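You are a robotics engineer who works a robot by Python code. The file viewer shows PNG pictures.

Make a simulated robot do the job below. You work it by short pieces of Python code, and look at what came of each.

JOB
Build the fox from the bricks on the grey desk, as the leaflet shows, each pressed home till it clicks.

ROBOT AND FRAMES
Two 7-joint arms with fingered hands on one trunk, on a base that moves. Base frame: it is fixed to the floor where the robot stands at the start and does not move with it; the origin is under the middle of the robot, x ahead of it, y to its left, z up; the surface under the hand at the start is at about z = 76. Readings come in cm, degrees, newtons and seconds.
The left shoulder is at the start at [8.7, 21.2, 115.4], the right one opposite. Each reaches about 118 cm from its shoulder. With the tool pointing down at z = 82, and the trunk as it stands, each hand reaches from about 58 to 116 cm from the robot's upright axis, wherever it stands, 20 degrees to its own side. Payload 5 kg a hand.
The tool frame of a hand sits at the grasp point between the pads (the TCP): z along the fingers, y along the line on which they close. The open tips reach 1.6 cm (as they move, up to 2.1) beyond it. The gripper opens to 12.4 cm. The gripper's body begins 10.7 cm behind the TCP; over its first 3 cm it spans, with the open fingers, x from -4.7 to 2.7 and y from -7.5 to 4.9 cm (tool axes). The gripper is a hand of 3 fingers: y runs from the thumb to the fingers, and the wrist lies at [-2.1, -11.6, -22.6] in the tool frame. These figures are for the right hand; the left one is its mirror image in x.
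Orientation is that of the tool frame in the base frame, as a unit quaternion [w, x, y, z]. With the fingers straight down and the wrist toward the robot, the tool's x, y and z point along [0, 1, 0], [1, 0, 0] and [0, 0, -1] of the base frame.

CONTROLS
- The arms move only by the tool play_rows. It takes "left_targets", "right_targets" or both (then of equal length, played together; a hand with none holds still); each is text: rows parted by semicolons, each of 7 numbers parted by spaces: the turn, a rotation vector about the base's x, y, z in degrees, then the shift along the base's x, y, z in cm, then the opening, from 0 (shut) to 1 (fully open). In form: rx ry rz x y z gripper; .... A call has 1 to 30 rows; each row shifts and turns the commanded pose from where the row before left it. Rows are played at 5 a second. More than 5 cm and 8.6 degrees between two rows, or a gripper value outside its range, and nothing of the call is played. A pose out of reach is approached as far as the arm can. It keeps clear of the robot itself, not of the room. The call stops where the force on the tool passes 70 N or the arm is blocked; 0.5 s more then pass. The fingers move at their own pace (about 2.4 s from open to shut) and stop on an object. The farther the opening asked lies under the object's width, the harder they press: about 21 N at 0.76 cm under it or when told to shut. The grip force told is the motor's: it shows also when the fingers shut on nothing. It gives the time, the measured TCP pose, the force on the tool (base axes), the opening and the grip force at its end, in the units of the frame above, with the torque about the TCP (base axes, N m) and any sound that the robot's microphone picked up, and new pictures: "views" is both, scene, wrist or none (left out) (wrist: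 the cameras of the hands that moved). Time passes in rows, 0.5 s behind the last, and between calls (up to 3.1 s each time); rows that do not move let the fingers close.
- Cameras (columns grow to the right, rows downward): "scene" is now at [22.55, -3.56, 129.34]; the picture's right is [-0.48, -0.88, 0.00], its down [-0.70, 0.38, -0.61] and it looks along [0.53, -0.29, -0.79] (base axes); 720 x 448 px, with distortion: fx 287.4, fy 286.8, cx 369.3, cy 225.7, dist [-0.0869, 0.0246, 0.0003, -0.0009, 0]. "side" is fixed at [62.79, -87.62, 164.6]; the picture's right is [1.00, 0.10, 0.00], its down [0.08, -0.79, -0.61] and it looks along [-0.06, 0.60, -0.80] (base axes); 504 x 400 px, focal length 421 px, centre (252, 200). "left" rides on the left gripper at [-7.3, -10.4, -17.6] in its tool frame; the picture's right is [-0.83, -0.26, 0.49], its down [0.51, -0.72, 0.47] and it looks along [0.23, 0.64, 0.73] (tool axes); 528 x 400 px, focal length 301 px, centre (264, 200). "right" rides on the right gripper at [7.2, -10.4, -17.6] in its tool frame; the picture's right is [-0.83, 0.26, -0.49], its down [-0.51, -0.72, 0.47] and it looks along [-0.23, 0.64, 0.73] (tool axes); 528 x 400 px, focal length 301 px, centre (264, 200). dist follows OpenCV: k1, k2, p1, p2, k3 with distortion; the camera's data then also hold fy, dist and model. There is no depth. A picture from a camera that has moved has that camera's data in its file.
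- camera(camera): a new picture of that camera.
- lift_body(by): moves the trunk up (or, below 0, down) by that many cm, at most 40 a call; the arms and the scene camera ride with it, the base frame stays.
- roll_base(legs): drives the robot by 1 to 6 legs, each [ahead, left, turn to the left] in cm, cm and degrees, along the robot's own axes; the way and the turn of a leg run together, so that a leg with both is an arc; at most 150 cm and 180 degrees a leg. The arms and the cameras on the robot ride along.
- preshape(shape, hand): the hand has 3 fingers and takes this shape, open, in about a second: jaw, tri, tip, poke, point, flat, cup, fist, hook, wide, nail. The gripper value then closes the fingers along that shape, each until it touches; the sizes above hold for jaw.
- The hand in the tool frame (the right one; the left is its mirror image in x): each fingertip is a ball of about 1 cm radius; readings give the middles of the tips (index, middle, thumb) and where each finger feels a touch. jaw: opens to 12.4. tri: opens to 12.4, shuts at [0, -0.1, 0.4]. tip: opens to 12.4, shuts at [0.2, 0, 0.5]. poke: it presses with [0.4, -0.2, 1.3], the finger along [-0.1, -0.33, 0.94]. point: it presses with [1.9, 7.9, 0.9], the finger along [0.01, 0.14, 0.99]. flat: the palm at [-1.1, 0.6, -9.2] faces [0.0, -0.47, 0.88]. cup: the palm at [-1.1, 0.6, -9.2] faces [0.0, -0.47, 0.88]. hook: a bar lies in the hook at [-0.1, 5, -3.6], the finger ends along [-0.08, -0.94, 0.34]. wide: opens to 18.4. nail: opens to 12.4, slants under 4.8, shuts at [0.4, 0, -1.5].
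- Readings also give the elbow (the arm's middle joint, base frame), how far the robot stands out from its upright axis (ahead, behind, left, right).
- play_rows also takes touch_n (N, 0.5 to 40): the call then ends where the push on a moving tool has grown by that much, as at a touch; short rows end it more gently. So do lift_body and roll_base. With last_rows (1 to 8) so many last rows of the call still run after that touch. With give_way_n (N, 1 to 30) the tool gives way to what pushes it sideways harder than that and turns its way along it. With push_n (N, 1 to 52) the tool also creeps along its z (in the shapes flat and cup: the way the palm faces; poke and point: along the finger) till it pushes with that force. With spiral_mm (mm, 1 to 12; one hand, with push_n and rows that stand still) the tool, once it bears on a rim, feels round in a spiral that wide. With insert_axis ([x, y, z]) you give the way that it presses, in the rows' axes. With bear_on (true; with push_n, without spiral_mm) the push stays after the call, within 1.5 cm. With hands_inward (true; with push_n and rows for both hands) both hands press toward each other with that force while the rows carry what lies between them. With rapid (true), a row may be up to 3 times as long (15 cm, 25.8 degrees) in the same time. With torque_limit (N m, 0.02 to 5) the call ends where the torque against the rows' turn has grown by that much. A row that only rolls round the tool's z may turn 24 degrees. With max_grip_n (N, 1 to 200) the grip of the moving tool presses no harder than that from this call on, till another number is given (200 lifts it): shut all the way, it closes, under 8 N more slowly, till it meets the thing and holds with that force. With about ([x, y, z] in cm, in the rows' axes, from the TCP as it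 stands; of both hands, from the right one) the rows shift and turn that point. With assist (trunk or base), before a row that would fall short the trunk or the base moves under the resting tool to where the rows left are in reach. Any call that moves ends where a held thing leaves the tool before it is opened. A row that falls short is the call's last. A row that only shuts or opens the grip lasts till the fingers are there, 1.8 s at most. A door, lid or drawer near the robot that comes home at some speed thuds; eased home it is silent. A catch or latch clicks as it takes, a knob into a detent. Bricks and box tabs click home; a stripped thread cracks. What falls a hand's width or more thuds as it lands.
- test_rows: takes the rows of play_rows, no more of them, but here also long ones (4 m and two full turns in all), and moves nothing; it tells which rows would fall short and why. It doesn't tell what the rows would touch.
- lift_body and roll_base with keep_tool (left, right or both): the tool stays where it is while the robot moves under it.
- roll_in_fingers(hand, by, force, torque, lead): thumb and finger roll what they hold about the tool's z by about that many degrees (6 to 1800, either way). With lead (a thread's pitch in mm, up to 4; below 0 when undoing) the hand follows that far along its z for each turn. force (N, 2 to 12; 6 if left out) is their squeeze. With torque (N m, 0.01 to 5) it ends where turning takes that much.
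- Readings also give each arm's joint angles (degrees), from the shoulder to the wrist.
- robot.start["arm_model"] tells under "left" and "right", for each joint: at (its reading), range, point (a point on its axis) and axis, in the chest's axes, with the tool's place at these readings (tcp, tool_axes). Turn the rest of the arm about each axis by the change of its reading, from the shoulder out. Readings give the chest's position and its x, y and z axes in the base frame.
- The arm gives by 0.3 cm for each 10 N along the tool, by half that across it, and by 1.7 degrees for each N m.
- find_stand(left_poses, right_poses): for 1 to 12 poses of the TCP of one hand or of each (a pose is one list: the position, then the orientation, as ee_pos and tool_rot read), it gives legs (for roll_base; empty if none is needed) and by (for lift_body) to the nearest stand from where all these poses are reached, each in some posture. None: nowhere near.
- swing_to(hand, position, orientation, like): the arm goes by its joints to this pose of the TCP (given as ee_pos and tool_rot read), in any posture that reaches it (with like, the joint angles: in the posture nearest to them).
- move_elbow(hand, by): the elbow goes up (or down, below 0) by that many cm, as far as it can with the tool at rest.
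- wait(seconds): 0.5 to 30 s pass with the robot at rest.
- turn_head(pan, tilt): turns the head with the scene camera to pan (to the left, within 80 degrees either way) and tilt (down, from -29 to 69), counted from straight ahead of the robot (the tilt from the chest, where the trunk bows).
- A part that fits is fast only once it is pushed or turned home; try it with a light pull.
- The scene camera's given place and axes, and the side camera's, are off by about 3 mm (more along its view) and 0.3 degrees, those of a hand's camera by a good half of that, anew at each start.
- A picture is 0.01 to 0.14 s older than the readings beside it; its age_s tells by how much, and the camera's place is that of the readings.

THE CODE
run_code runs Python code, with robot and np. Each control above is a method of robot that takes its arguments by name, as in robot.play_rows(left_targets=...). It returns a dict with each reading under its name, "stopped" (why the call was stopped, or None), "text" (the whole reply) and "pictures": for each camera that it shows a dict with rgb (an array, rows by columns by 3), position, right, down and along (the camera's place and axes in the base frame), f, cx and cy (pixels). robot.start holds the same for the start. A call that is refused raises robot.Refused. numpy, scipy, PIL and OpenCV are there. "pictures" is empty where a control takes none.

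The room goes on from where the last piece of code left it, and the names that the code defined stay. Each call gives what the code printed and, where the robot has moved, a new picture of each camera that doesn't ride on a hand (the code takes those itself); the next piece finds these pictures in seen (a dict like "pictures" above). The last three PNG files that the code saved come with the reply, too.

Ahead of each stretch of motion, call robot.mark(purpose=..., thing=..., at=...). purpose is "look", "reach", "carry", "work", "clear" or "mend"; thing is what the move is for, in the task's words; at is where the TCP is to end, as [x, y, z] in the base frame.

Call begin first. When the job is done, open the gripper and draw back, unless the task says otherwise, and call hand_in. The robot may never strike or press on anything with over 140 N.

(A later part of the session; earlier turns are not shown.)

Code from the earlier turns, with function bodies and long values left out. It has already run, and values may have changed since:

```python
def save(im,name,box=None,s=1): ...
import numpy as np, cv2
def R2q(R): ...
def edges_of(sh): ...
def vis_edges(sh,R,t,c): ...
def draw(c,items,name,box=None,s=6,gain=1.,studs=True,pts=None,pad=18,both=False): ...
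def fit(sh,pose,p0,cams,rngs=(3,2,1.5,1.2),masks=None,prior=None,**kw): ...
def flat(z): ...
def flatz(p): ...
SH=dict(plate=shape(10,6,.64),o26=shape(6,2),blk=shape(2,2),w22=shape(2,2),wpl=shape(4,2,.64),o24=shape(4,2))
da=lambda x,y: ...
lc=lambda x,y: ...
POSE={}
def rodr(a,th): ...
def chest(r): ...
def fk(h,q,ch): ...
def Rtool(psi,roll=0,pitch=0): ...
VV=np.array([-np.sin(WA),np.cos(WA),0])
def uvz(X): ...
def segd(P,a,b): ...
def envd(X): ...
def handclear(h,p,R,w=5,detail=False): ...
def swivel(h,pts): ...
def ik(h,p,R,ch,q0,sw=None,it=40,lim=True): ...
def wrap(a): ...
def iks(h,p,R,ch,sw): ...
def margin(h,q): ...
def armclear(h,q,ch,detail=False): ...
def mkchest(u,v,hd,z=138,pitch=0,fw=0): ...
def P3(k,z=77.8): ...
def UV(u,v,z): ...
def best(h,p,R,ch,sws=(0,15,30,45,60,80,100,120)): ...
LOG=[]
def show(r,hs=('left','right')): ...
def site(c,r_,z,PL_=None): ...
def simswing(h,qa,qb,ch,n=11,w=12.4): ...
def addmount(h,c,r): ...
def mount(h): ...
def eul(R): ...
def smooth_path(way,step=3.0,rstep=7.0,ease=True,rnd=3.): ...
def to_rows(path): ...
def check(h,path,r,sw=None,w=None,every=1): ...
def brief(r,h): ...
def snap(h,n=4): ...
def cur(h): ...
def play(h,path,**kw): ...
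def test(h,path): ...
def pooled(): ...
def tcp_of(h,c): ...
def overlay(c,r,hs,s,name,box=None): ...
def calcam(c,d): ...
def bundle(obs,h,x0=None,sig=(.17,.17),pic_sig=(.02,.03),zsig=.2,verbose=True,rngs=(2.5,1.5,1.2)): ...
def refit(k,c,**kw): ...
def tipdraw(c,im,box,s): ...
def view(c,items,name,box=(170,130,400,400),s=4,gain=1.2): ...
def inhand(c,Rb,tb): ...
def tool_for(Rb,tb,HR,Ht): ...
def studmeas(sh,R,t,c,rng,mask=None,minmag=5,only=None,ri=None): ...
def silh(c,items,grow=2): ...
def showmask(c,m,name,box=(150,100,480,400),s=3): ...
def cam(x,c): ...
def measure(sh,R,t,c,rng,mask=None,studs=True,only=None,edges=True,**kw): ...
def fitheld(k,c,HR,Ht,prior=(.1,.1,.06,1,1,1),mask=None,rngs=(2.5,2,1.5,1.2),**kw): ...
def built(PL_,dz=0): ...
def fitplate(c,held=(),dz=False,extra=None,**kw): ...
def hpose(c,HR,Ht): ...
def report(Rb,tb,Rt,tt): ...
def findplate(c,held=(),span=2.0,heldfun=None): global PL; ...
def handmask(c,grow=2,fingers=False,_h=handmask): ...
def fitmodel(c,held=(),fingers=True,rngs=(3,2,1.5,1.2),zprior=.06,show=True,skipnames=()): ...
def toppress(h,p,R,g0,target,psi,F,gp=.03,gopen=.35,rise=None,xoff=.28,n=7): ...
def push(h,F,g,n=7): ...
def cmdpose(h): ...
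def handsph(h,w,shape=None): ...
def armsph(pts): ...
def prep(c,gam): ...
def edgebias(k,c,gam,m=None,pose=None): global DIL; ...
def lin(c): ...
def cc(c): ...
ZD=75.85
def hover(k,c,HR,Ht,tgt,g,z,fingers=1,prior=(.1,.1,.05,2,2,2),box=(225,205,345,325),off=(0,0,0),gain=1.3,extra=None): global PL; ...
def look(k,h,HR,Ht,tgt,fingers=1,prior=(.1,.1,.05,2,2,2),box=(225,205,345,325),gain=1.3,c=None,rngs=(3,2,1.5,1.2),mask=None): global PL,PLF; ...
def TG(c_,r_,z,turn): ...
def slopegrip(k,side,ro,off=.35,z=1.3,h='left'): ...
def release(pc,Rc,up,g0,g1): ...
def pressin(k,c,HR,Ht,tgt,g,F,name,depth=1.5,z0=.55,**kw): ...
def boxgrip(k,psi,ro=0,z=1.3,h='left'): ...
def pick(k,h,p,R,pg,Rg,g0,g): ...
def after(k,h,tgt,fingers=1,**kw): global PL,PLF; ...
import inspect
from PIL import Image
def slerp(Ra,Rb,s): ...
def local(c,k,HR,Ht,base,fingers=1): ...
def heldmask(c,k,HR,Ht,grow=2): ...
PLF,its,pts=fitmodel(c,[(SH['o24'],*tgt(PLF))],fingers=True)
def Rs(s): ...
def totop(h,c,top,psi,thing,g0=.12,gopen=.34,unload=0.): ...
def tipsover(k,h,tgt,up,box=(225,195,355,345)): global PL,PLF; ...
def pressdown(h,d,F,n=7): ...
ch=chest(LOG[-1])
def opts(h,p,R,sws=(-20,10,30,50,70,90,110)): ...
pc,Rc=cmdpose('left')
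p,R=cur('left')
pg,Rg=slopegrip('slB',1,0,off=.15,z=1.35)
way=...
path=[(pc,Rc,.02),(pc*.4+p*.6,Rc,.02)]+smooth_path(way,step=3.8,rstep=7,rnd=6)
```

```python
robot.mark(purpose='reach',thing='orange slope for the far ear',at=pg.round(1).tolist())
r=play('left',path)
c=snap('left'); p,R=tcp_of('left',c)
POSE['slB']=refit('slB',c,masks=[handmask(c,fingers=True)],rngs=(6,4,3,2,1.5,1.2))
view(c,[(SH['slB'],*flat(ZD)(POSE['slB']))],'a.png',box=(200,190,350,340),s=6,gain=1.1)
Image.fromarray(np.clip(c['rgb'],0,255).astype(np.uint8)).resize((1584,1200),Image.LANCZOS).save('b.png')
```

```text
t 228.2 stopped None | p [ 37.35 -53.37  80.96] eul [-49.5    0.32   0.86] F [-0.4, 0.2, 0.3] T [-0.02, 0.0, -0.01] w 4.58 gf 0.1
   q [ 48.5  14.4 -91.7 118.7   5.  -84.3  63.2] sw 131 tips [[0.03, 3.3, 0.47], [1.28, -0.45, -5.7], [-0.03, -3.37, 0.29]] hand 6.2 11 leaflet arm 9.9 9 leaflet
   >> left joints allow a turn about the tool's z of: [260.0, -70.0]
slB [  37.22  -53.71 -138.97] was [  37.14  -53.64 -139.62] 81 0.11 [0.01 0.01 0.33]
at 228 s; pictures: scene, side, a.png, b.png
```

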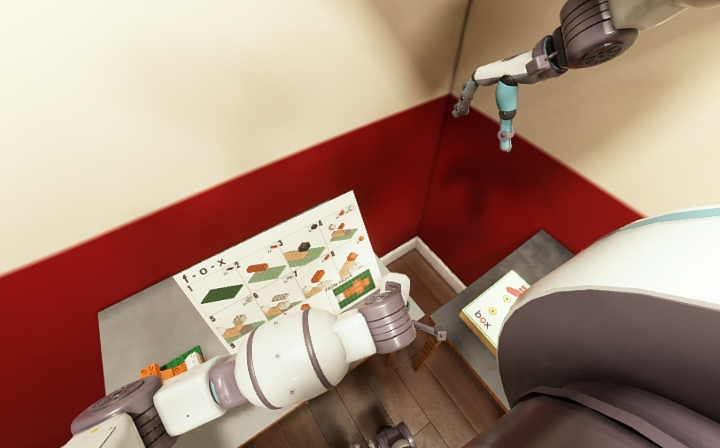

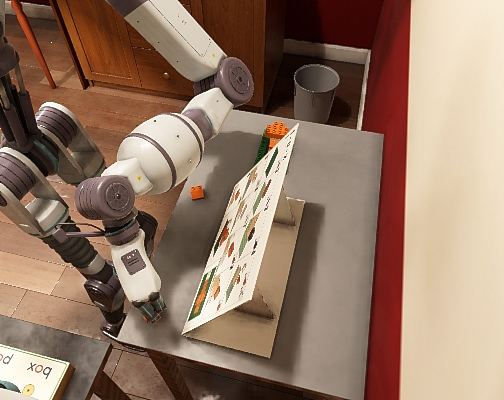

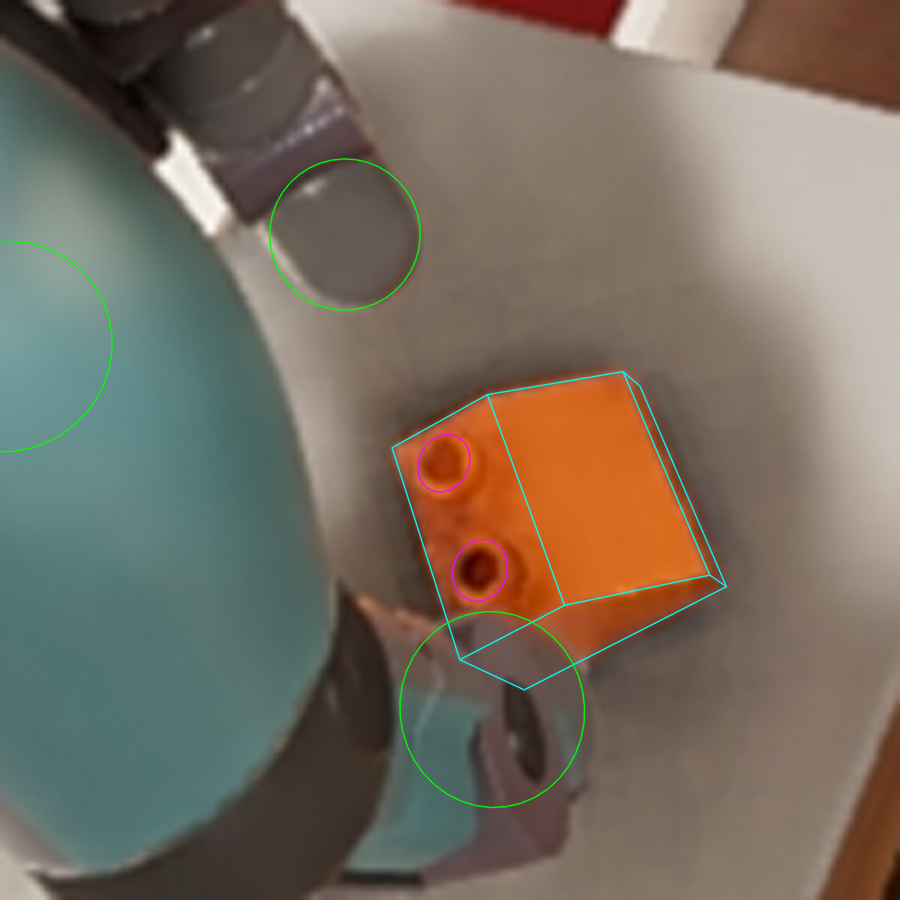

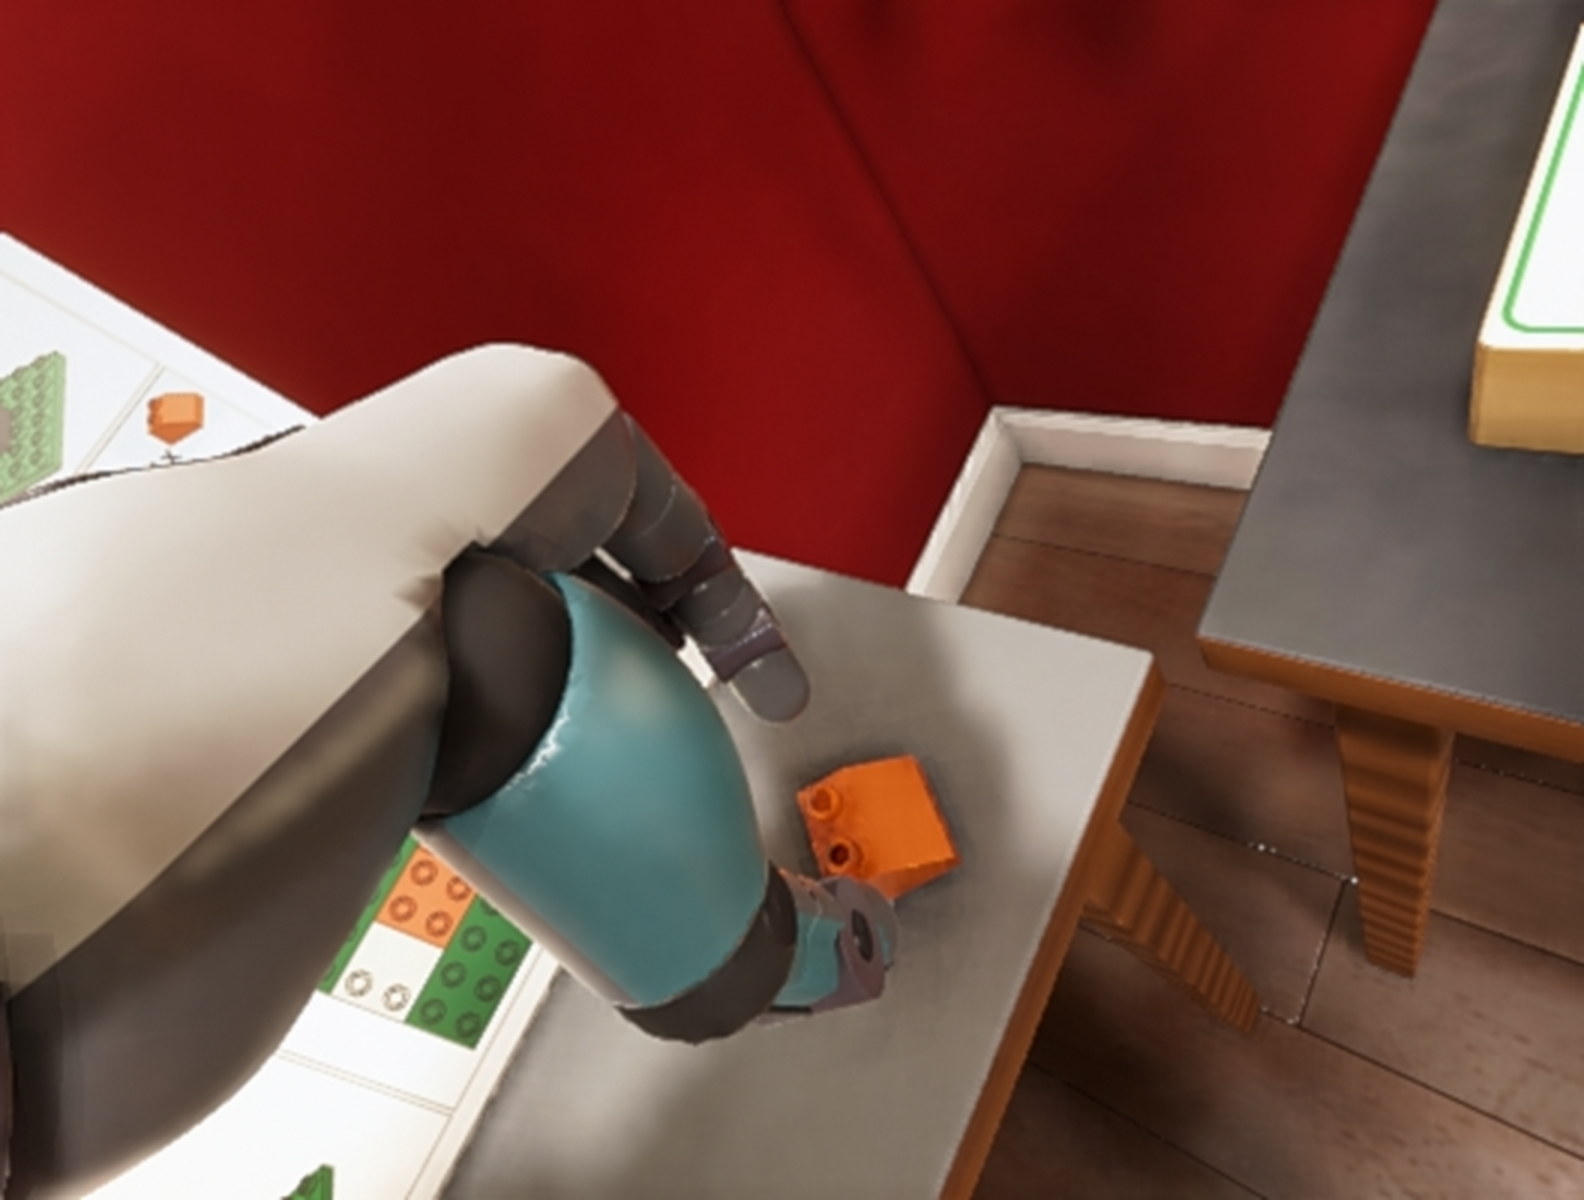

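```python
pg,Rg=slopegrip('slB',1,0,off=.2,z=1.45)
r,c,p,R,HR,Ht=pick('slB','left',p,R,pg,Rg,.38,.12)
tgt=TG(5.5,1.5,6.40,90)
Rt,tt=tgt(PLF); pF,RF=tool_for(Rt,tt,HR,Ht); print(pF,eul(RF))
print('tips in brick frame',(np.array(c['read']['left_fingertips'])-Ht)@HR)
```

```text
t 230.7 stopped None | p [ 37.75 -53.51  77.64] eul [-49.03  -0.23  -0.28] F [1.3, 0.7, 2.2] T [-0.05, -0.03, 0.0] w 2.65 gf 20.8
   q [ 46.9  15.3 -93.1 115.6   1.8 -79.7  64.7] sw 131 tips [[-0.25, 2.02, 0.5], [1.1, -0.4, -6.44], [0.0, -2.54, 0.26]] hand 3.9 11 desk arm 10.4 9 leaflet
   >> left_touch: [[-0.31, 1.49, 0.56], -, [0.0, -1.72, 0.29]]
   >> left joints allow a turn about the tool's z of: [80.0, -70.0]
[ 37.57 -53.37  77.64] [ 37.55 -53.48  77.72] [-48.96  -0.2   -0.25]
slB [  37.16  -53.61 -141.16] was [  37.22  -53.71 -138.97] 84 0.12 [0.01 0.01 0.3 ]
[-0.46 -0.09  1.79]
held slB moved by [0.003, -0.005, 0.009, 0.012, -0.213, -0.067] 83 0.11 sd [0.02 0.04 0.07 0.61 0.75 0.37]
[63.87 -0.39 84.76] [-95.33  -0.2   -0.25]
tips in brick frame [[-0.29  2.1   1.3 ]
 [-1.57 -0.4   8.22]
 [-0.37 -2.47  1.52]]
at 231 s; pictures: scene, side, b.png
```

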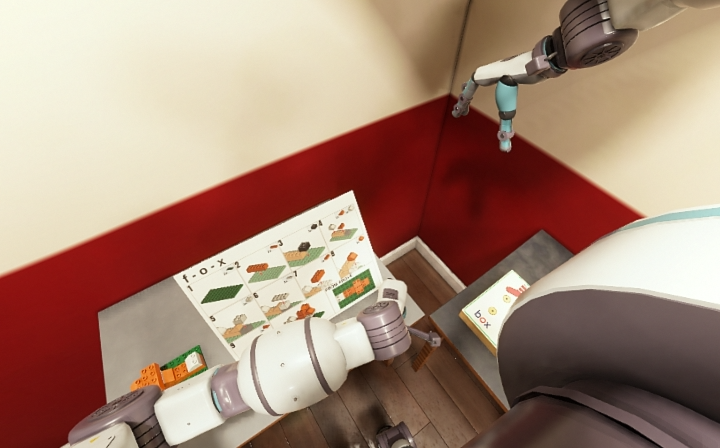

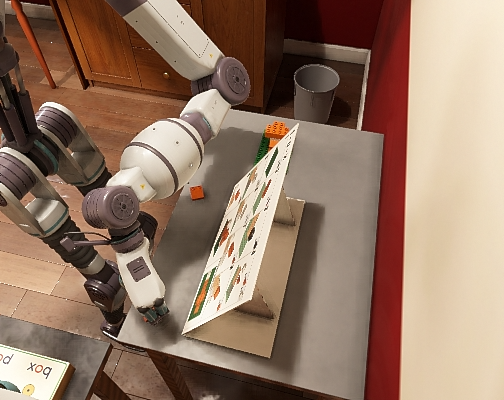

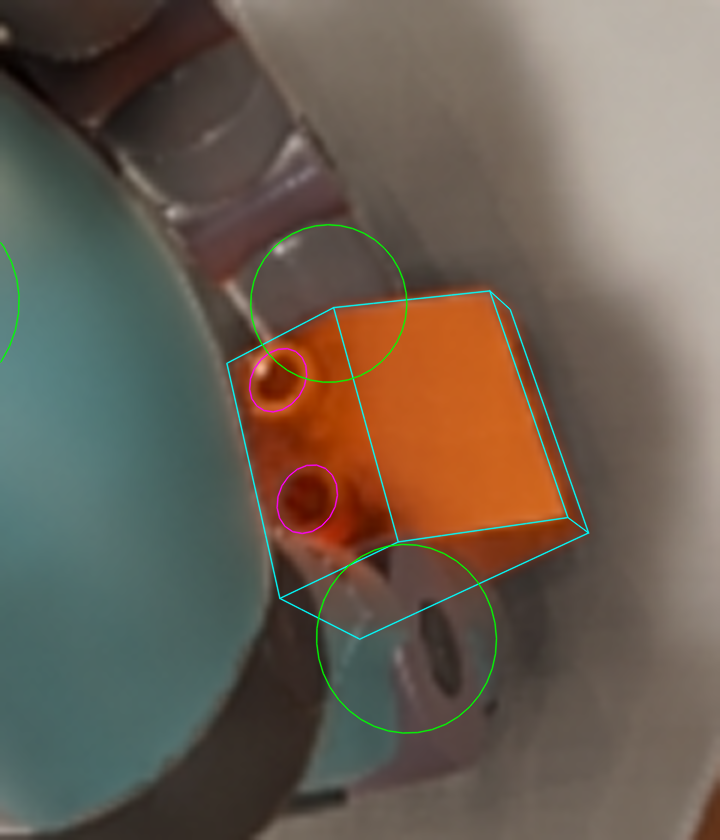

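```python
way=[(p,R,.12),(UV(44.3,-44,82.3),Rtool(-52,0),.12),(UV(44.3,-20,83),Rtool(-68,0),.12),(UV(47,-1,85),Rtool(-85,0),.12),(UV(56,7.5,88.3),Rtool(-94,0),.12),(pF+[0,0,2.0],RF,.12)]
path=smooth_path(way,step=3.6,rstep=6,rnd=6); print(len(path))
check('left',path,LOG[-1],every=2); test('left',path)
for i in range(2,len(path),3):
    a,b,g=path[i]; out=[]
    for sw in (55,70,85,100,115,130,145):
        o=iks('left',a,b,ch,sw)
        out.append(round(float(armclear('left',o[0],ch)),1) if o else None)
    print(i,uvz(a),out)
```

```text
27
0 [ 44.7 -47.6  77.6] [-49.  -0.  -0.] g0.12 True [ 47  15 -93 116   2 -80  65] sw131 hand 3.9 11 desk arm 10.3 9 leaflet
2 [ 44.6 -46.8  78.5] [-50.  -0.  -0.] g0.12 True [ 47  16 -93 117   2 -80  64] sw131 hand 4.8 11 desk arm 10.7 9 leaflet
4 [ 44.5 -44.1  80.1] [-52.  -0.  -0.] g0.12 True [ 46  20 -91 122   3 -80  60] sw131 hand 6.4 11 desk arm 12.3 8 leaflet
6 [ 44.4 -39.3  81.7] [-55.  -0.  -0.] g0.12 True [ 44  26 -87 128   5 -78  54] sw131 hand 7.7 12 leaflet arm 13.9 6 leaflet
8 [ 44.3 -32.6  82.6] [-60.   0.   0.] g0.12 True [ 37  35 -79 134   8 -73  42] sw131 hand 8.3 12 leaflet arm 15.9 10 desk
10 [ 44.4 -25.6  82.9] [-64.   0.   0.] g0.12 True [ 23  43 -63 138  14 -67  25] sw131 hand 8.5 12 leaflet arm 17.7 9 desk
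12 [ 44.8 -18.6  83.3] [-70.   0.   0.] g0.12 True [  4  45 -39 140  27 -64   2] sw131 hand 8.4 12 leaflet arm 19.6 6 desk
14 [ 45.5 -11.8  83.9] [-75.   0.   0.] g0.12 True [-10  41 -16 140  43 -67 -22] sw131 hand 8.3 12 leaflet arm 20.6 5 desk
16 [47.1 -5.3 84.8] [-81.   0.   0.] g0.12 True [-14  36  -1 137  57 -75 -41] sw131 hand 7.7 12 leaflet arm 20.8 5 desk
18 [50.   0.6 86. ] [-87.  -0.  -0.] g0.12 True [-12  36   8 132  67 -83 -52] sw131 hand 8.7 11 leaflet arm 20.6 5 desk
20 [54.5  4.9 86.9] [-91.  -0.  -0.] g0.12 True [ -6  38  10 125  74 -88 -58] sw131 hand 9.5 10 leaflet arm 20.3 6 desk
22 [59.1  7.4 87.2] [-94.  -0.  -0.] g0.12 True [  1  40   8 118  77 -90 -62] sw131 hand 10.3 10 leaflet arm 20.8 6 desk
24 [62.2  8.4 87. ] [-95.  -0.  -0.] g0.12 True [  6  42   6 113  78 -90 -65] sw131 hand 11.1 10 leaflet arm 21.0 6 desk
26 [63.3  8.6 86.8] [-95.  -0.  -0.] g0.12 True [  7  42   5 111  79 -90 -65] sw131 hand 11.3 10 leaflet arm 20.9 6 desk
every row is in reach
left fingertips at the last pose, as now bent (base frame): [[63.4, -2.5, 86.2], [65.2, -0.1, 93.1], [64.2, 2.0, 86.4]]
2 [ 44.6  -46.84  78.55] [14.2, 11.8, 8.0, 6.0, 7.6, 10.6, 10.0]
5 [ 44.42 -41.97  80.87] [14.5, 12.1, 8.8, 8.1, 10.7, 13.0, 10.5]
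8 [ 44.3  -32.63  82.63] [13.9, 12.2, 12.1, 13.3, 14.8, 16.4, 13.7]
11 [ 44.55 -22.19  83.07] [15.7, 17.0, 18.5, 20.0, 20.7, 19.1, 18.2]
14 [ 45.48 -11.83  83.87] [21.4, 21.8, 22.1, 22.3, 22.4, 20.7, 19.7]
17 [48.39 -2.17 85.36] [25.2, 25.4, 25.6, 25.5, 23.2, 20.9, 18.9]
20 [54.53  4.89 86.89] [27.3, 27.5, 27.5, 27.3, 24.2, 20.6, 17.7]
23 [60.85  8.07 87.18] [25.9, 26.3, 26.7, 27.0, 25.1, 21.2, 16.4]
26 [63.3   8.56 86.76] [23.4, 23.8, 24.1, 24.4, 24.6, 21.2, 15.6]
at 231 s; pictures: scene, side
```

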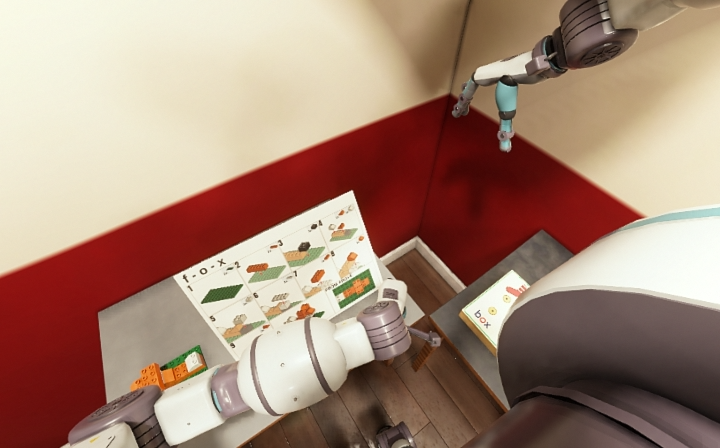

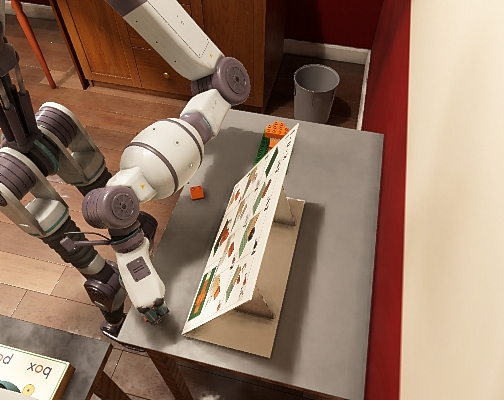

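```python
sd=seen['side']
def gp(k,u,v,z=0):
    d=np.array(k['along'])+np.array(k['right'])*(u-k['cx'])/k['f']+np.array(k['down'])*(v-k['cy'])/k['f']; o=np.array(k['position']); return o+d*(z-o[2])/d[2]
cab=[gp(sd,100,88),gp(sd,262,112)]; print(cab)
ymax=max(fk('left',iks('left',a,b,ch,sw)[0],ch)[2][3][1] for a,b,g in path[::3]+[path[-1]] for sw in (70,100,131) if iks('left',a,b,ch,sw)); print('elbow y max',ymax)
if ymax<min(cab[0][1],cab[1][1])-20:
    robot.mark(purpose='carry',thing='orange slope for the far ear',at=pF.round(1).tolist())
    r=play('left',path)
    c,HR,Ht=look('slB','left',HR,Ht,tgt,box=(230,205,350,345),gain=1.1,prior=(.15,.15,.08,4,4,4),rngs=(4,3,2,1.5,1.2)); print(Ht)
```

```text
[array([-50.79, 114.49,   0.  ]), array([ 50.35, 102.05,   0.  ])]
elbow y max 40.37645298184344
t 236.3 stopped None | p [63.99 -0.6  86.84] eul [-95.39  -0.23   0.1 ] F [1.3, 0.7, -0.9] T [-0.01, 0.03, -0.01] w 2.45 gf 20.8
   q [  84.8   78.6 -107.5  110.8  114.5  -40.   -71.3] sw 71 tips [[-0.22, 2.1, 0.54], [1.15, -0.23, -7.0], [-0.31, -2.48, 0.27]] hand 11.0 10 leaflet arm 23.6 0 wall
   >> left_touch: [[-0.21, 1.39, 0.5], -, [-0.22, -1.72, 0.25]]
   >> left joints allow a turn about the tool's z of: [160.0, -30.0]
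held slB moved by [0.1, 0.04, -0.092, -1.079, -2.109, 4.956] 93 0.15 sd [0.02 0.04 0.06 0.65 0.57 0.33]
model [61.45 -1.9  83.3  75.93] [(0, 483), (1, 31), (2, 1), (3, 69), (5, 1), (7, 101), (8, 114)] med 0.24 sd [0.   0.01 0.03 0.01]
brick off target (along fox, across, up): [0.189, -0.058, 1.905] turn [2.25, -1.51, 4.18]
[-0.6  -0.08  1.88]
at 236 s; pictures: scene, side, a.png
```

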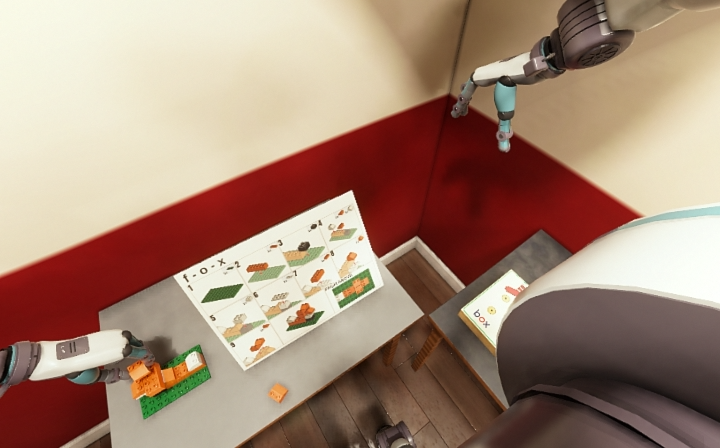

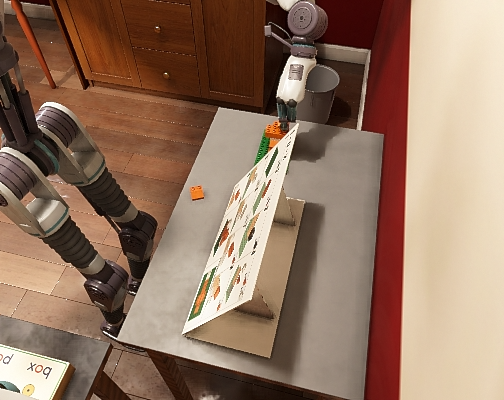

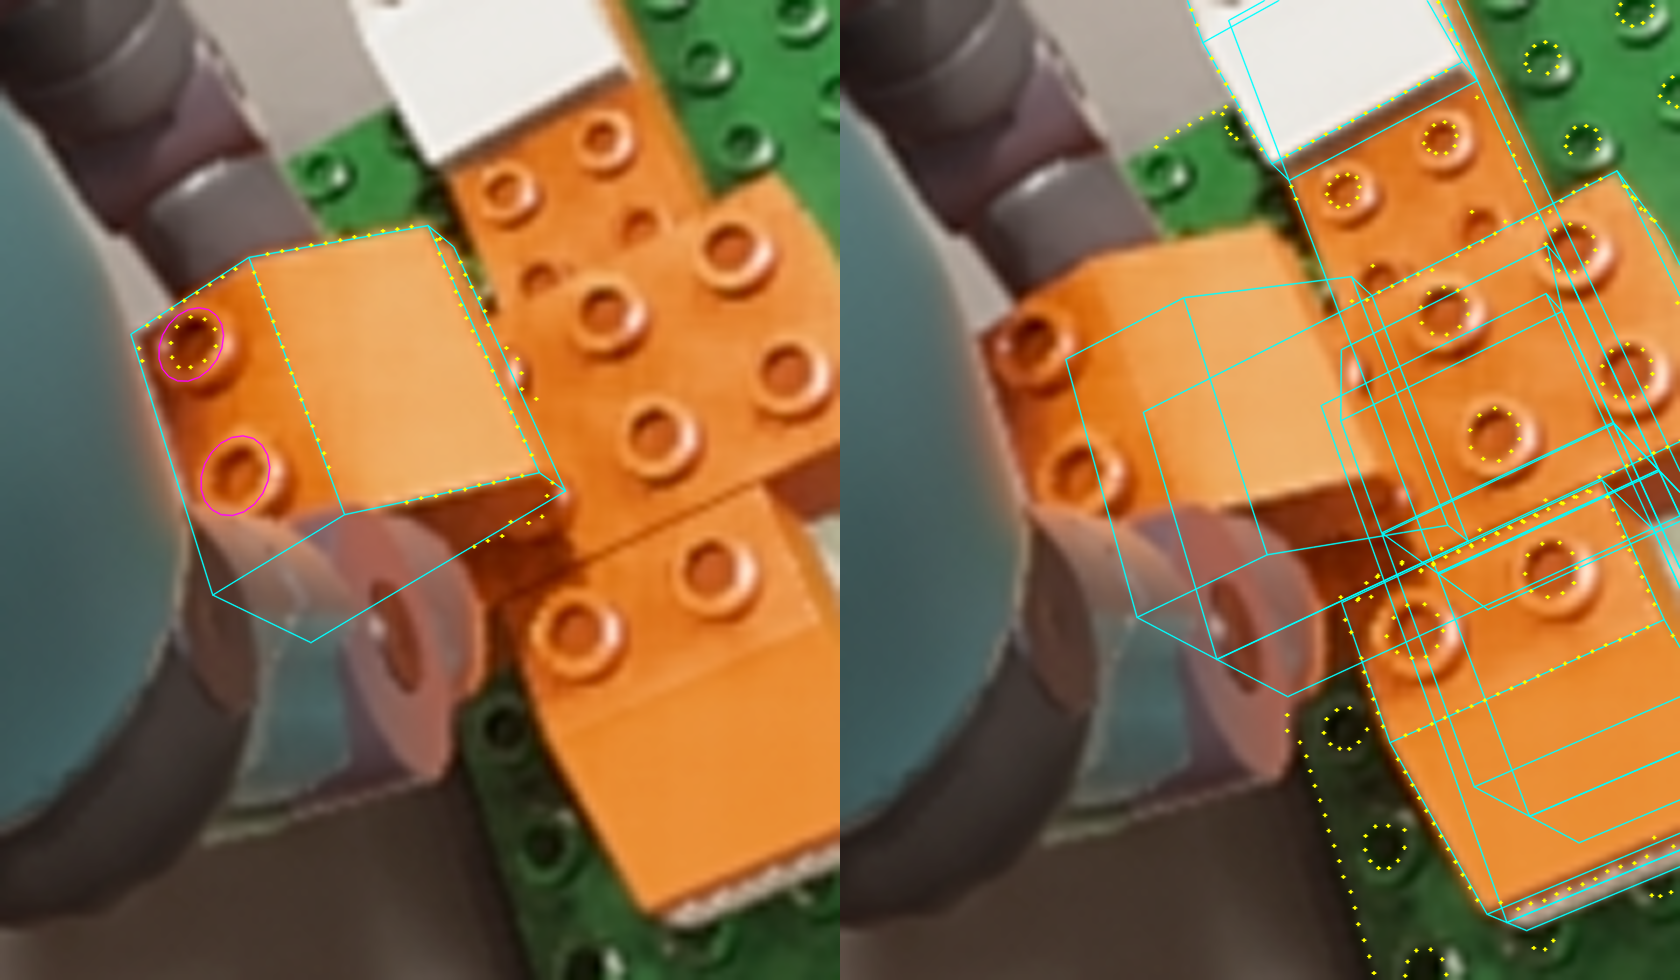

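```python
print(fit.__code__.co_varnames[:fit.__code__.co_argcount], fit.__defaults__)
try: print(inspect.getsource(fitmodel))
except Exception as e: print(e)
pp,tb=local(c,'slB',HR,Ht,'o24')
pp2,tb2=local(c,'slB',HR,Ht,'slC')
PL0=PLF.copy()
PLF,its,pts=fitmodel(c,[(SH['slB'],*hpose(c,HR,Ht))],fingers=1); PLF,its,pts=fitmodel(c,[(SH['slB'],*hpose(c,HR,Ht))],fingers=1)
save(draw(cc(c),its[:1]+its[-2:],None,(200,150,420,400),5,1.1,studs=True),'a.png')
```

```text
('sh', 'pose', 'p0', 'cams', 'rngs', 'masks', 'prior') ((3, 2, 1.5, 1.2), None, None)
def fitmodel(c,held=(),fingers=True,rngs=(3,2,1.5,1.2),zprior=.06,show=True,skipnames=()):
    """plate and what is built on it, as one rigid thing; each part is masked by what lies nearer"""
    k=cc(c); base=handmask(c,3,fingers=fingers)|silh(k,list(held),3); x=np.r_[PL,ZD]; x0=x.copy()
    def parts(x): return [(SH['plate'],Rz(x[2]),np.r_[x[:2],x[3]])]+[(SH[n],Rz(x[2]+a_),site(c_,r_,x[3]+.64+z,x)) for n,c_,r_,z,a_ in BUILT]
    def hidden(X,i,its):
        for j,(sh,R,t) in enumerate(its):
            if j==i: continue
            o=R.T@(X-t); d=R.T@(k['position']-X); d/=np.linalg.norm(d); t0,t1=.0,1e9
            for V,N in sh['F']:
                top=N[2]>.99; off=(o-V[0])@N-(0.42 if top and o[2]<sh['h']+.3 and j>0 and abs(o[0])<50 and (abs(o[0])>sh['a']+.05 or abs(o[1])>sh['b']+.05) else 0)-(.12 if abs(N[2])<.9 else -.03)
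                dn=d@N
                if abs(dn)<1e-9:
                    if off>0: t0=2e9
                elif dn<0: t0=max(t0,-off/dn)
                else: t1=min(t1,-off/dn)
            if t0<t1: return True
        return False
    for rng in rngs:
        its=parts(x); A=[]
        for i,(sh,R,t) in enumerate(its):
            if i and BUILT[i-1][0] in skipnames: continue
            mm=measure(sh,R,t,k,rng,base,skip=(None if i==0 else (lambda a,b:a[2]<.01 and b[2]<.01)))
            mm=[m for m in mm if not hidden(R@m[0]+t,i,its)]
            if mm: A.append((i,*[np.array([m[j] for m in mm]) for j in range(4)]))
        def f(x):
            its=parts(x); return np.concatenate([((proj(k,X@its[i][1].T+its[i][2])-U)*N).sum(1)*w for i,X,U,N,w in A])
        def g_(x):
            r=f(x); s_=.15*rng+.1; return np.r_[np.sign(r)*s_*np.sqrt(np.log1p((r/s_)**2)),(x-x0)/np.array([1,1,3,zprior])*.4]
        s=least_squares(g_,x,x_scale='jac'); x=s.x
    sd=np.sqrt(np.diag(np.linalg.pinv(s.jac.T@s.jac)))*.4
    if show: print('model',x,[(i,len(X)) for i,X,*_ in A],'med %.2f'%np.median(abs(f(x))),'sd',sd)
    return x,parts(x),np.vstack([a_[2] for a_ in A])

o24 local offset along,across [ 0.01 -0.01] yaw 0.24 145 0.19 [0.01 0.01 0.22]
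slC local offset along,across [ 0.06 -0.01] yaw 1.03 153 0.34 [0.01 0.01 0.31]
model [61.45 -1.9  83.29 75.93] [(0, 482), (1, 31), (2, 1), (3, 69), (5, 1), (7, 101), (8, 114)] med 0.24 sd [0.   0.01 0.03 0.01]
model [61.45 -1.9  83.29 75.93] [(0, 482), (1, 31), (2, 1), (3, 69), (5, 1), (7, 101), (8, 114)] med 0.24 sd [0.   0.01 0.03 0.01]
at 236 s; pictures: a.png
```

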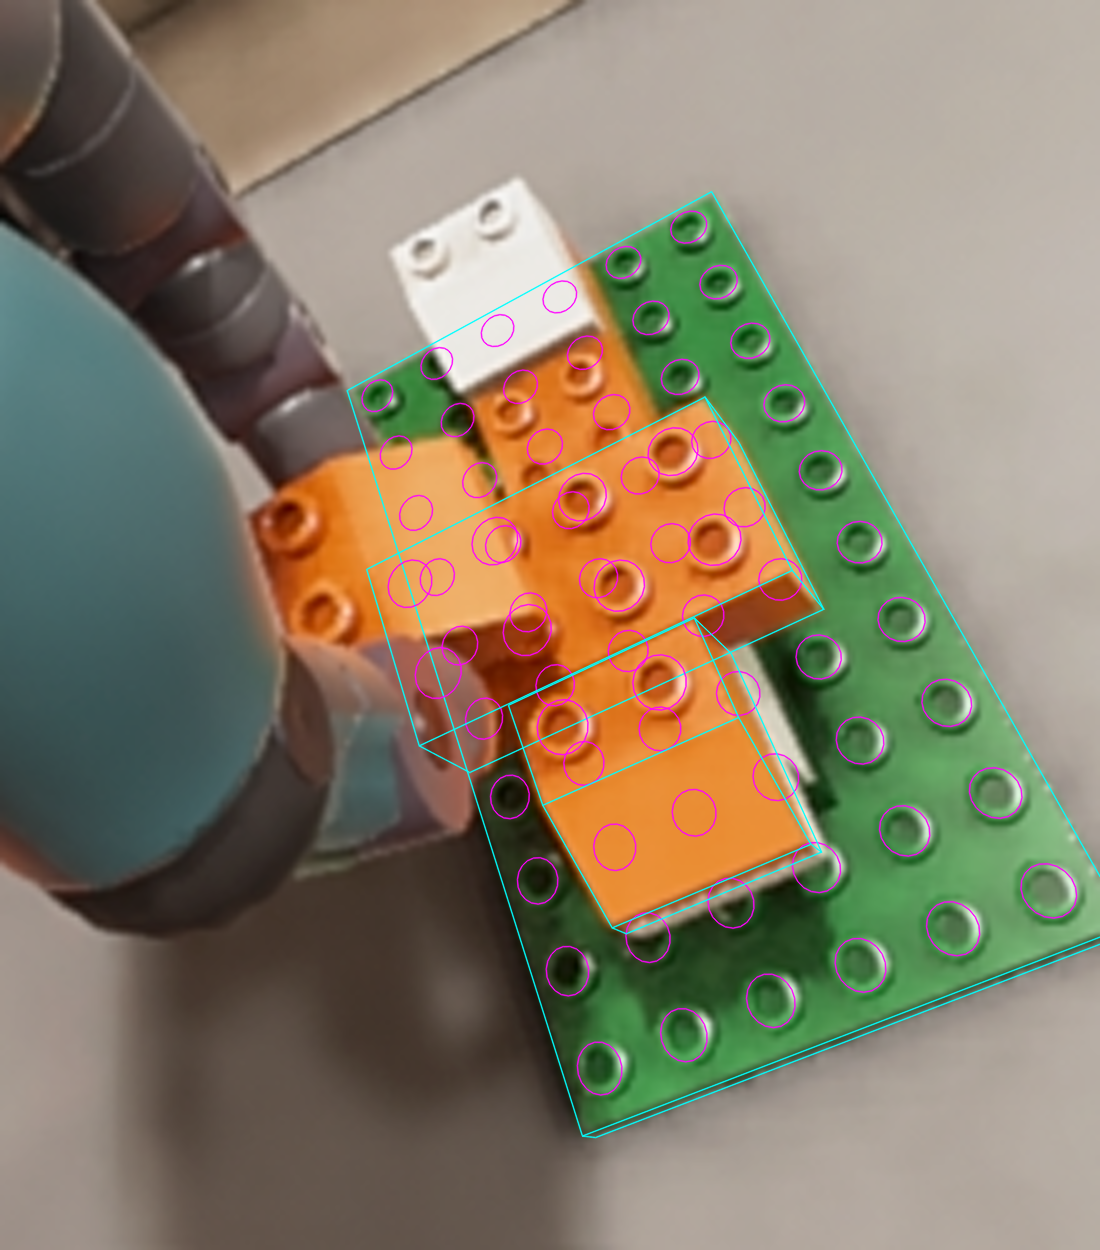

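```python
c8=snap('left',n=12)
box=(295,265,375,345); s=11
i0=np.array(Image.fromarray(np.clip(c8['rgb'],0,255).astype(np.uint8)).crop(box).resize(((box[2]-box[0])*s,(box[3]-box[1])*s),Image.BICUBIC))
i1=draw(cc(c8),[(SH['slC'],*TG(7.5,2.5,4.48,0)(PLF)),(SH['wpl'],*TG(6.5,2.5,3.84,0)(PLF))],None,box,s,1.,studs=False)
save(np.hstack([i0,i1]),'a.png')
```

```text
at 236 s; pictures: a.png
```

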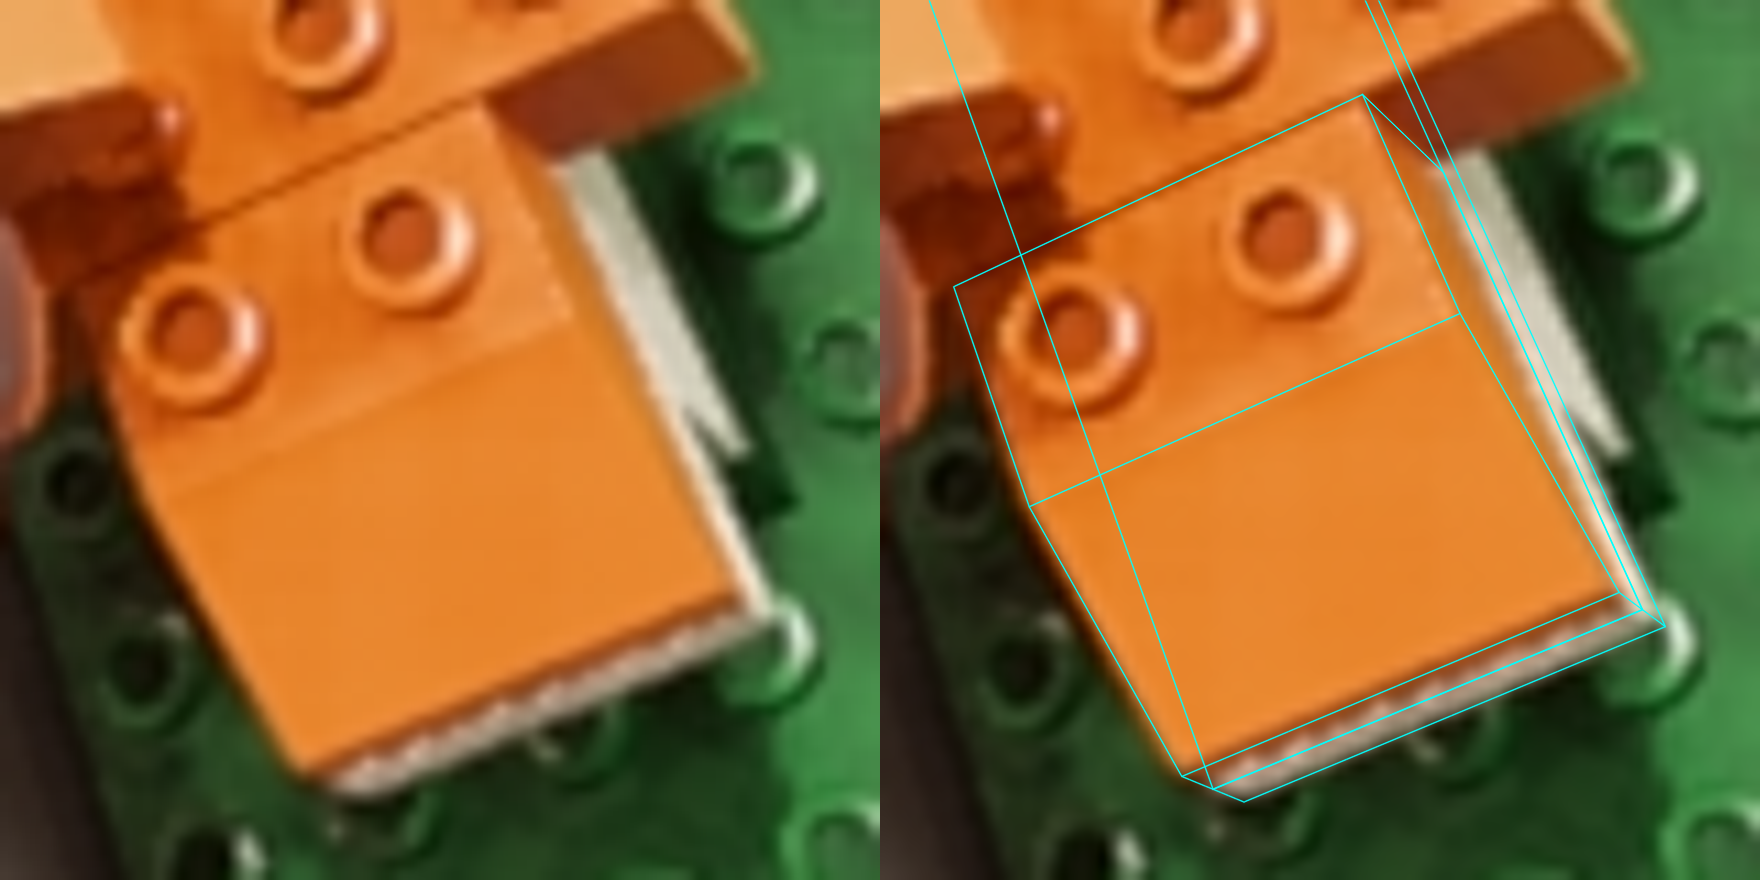

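```python
PL=PLF[:3].copy()
c,HR,Ht=hover('slB',c,HR,Ht,tgt,.12,.72,box=(230,205,350,345),gain=1.1); print(Ht)
pp,tb=local(c,'slB',HR,Ht,'o24')
```

```text
t 237.5 stopped None | p [63.74 -0.6  85.53] eul [-99.79   2.21  -1.65] F [0.2, 0.7, -0.5] T [0.01, 0.03, 0.03] w 2.45 gf 21.6
   q [  82.5   78.2 -106.7  109.8  118.   -39.3  -80.1] sw 70 tips [[-0.22, 2.1, 0.54], [1.15, -0.23, -7.0], [-0.21, -2.53, 0.28]] hand 11.1 10 leaflet arm 23.9 0 wall
   >> left_touch: [[-0.22, 1.37, 0.47], -, [-0.18, -1.74, 0.26]]
   >> left joints allow a turn about the tool's z of: [160.0, -30.0]
held slB moved by [-0.043, 0.005, -0.023, -0.237, 0.391, -1.454] 86 0.14 sd [0.01 0.03 0.04 0.61 0.65 0.35]
model [61.53 -1.92 83.17 75.9 ] [(0, 493), (1, 27), (2, 2), (3, 69), (5, 2), (7, 97), (8, 109)] med 0.18 sd [0.   0.   0.03 0.01]
brick off target (along fox, across, up): [0.076, -0.018, 0.697] turn [-0.76, 0.08, -1.56]
[-0.55 -0.08  1.91]
o24 local offset along,across [ 0.01 -0.01] yaw -0.19 147 0.18 [0.01 0.01 0.22]
at 238 s; pictures: scene, side, a.png
```

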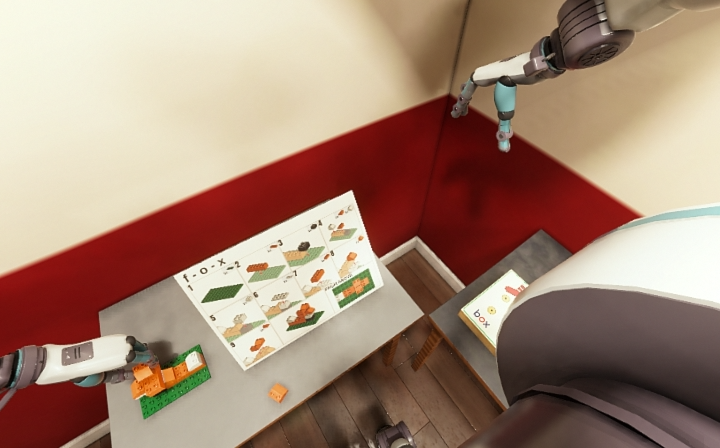

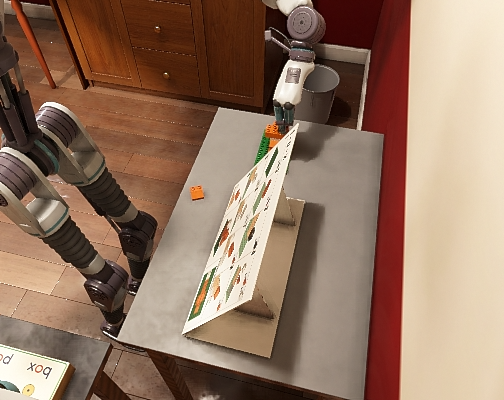

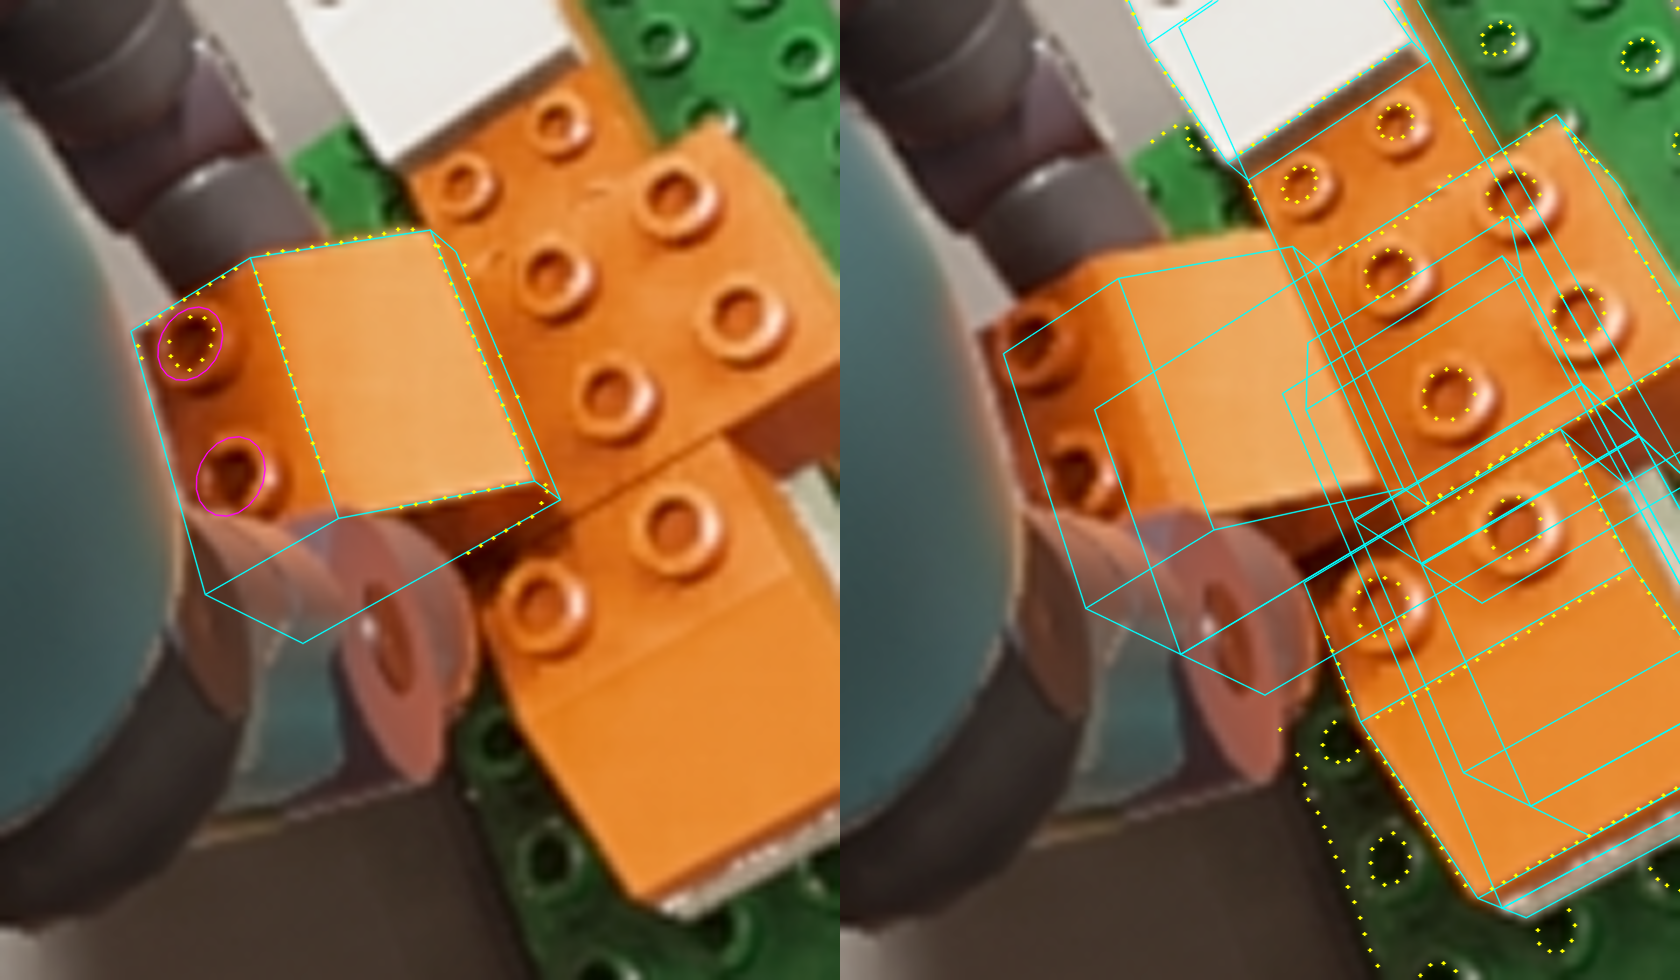

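```python
ray=Ht-np.array([-7.3,-10.4,-17.6]); Ht_=Ht+ray*(1.82-Ht[2])/ray[2]
HR,Ht,_=fitheld('slB',c,HR,Ht_,prior=(.1,.1,.015,2,2,2),rngs=(1.5,1.2)); print(Ht); report(*hpose(c,HR,Ht),*tgt(PLF))
r,path=pressin('slB',c,HR,Ht,tgt,.12,23,'orange slope for the far ear',depth=1.0,max_grip_n=200)
c=after('slB','left',tgt,box=(230,205,350,345),gain=1.1)
```

```text
held slB moved by [-0.007, 0.005, -0.004, -0.063, 0.464, 0.148] 86 0.13 sd [0.01 0.01 0.01 0.59 0.65 0.34]
[-0.57 -0.13  1.82]
brick off target (along fox, across, up): [0.122, -0.004, 0.779] turn [-1.23, 0.02, -1.41]
shift [ 0.   -0.11 -0.78]
t 239.5 stopped None | p [63.72 -0.89 84.66] eul [-98.51   1.49  -1.5 ] F [1.4, 0.8, 17.8] T [0.09, 0.04, 0.08] w 2.5 gf 21.2
   q [  85.7   77.7 -110.5  109.4  118.8  -37.8  -79.5] sw 69 tips [[-0.22, 2.1, 0.54], [1.15, -0.23, -7.0], [-0.09, -2.47, 0.47]] hand 10.9 10 leaflet arm 23.7 0 wall
   >> left_touch: [[-0.26, 1.43, 0.45], -, [-0.15, -1.74, 0.35]]
   >> left joints allow a turn about the tool's z of: [160.0, -20.0]
   >> heard: click
held slB moved by [-0.074, 0.065, -0.231, 0.12, -1.459, -0.809] 95 0.11 sd [0.03 0.05 0.08 0.7  0.65 0.38]
model [61.49 -1.86 83.12 75.88] [(0, 497), (1, 31), (2, 2), (3, 73), (5, 2), (7, 96), (8, 91)] med 0.18 sd [0.   0.   0.03 0.01]
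brick off target (along fox, across, up): [-0.067, -0.044, -0.11] turn [1.46, 0.12, -0.81]
at 240 s; pictures: scene, side, a.png
```

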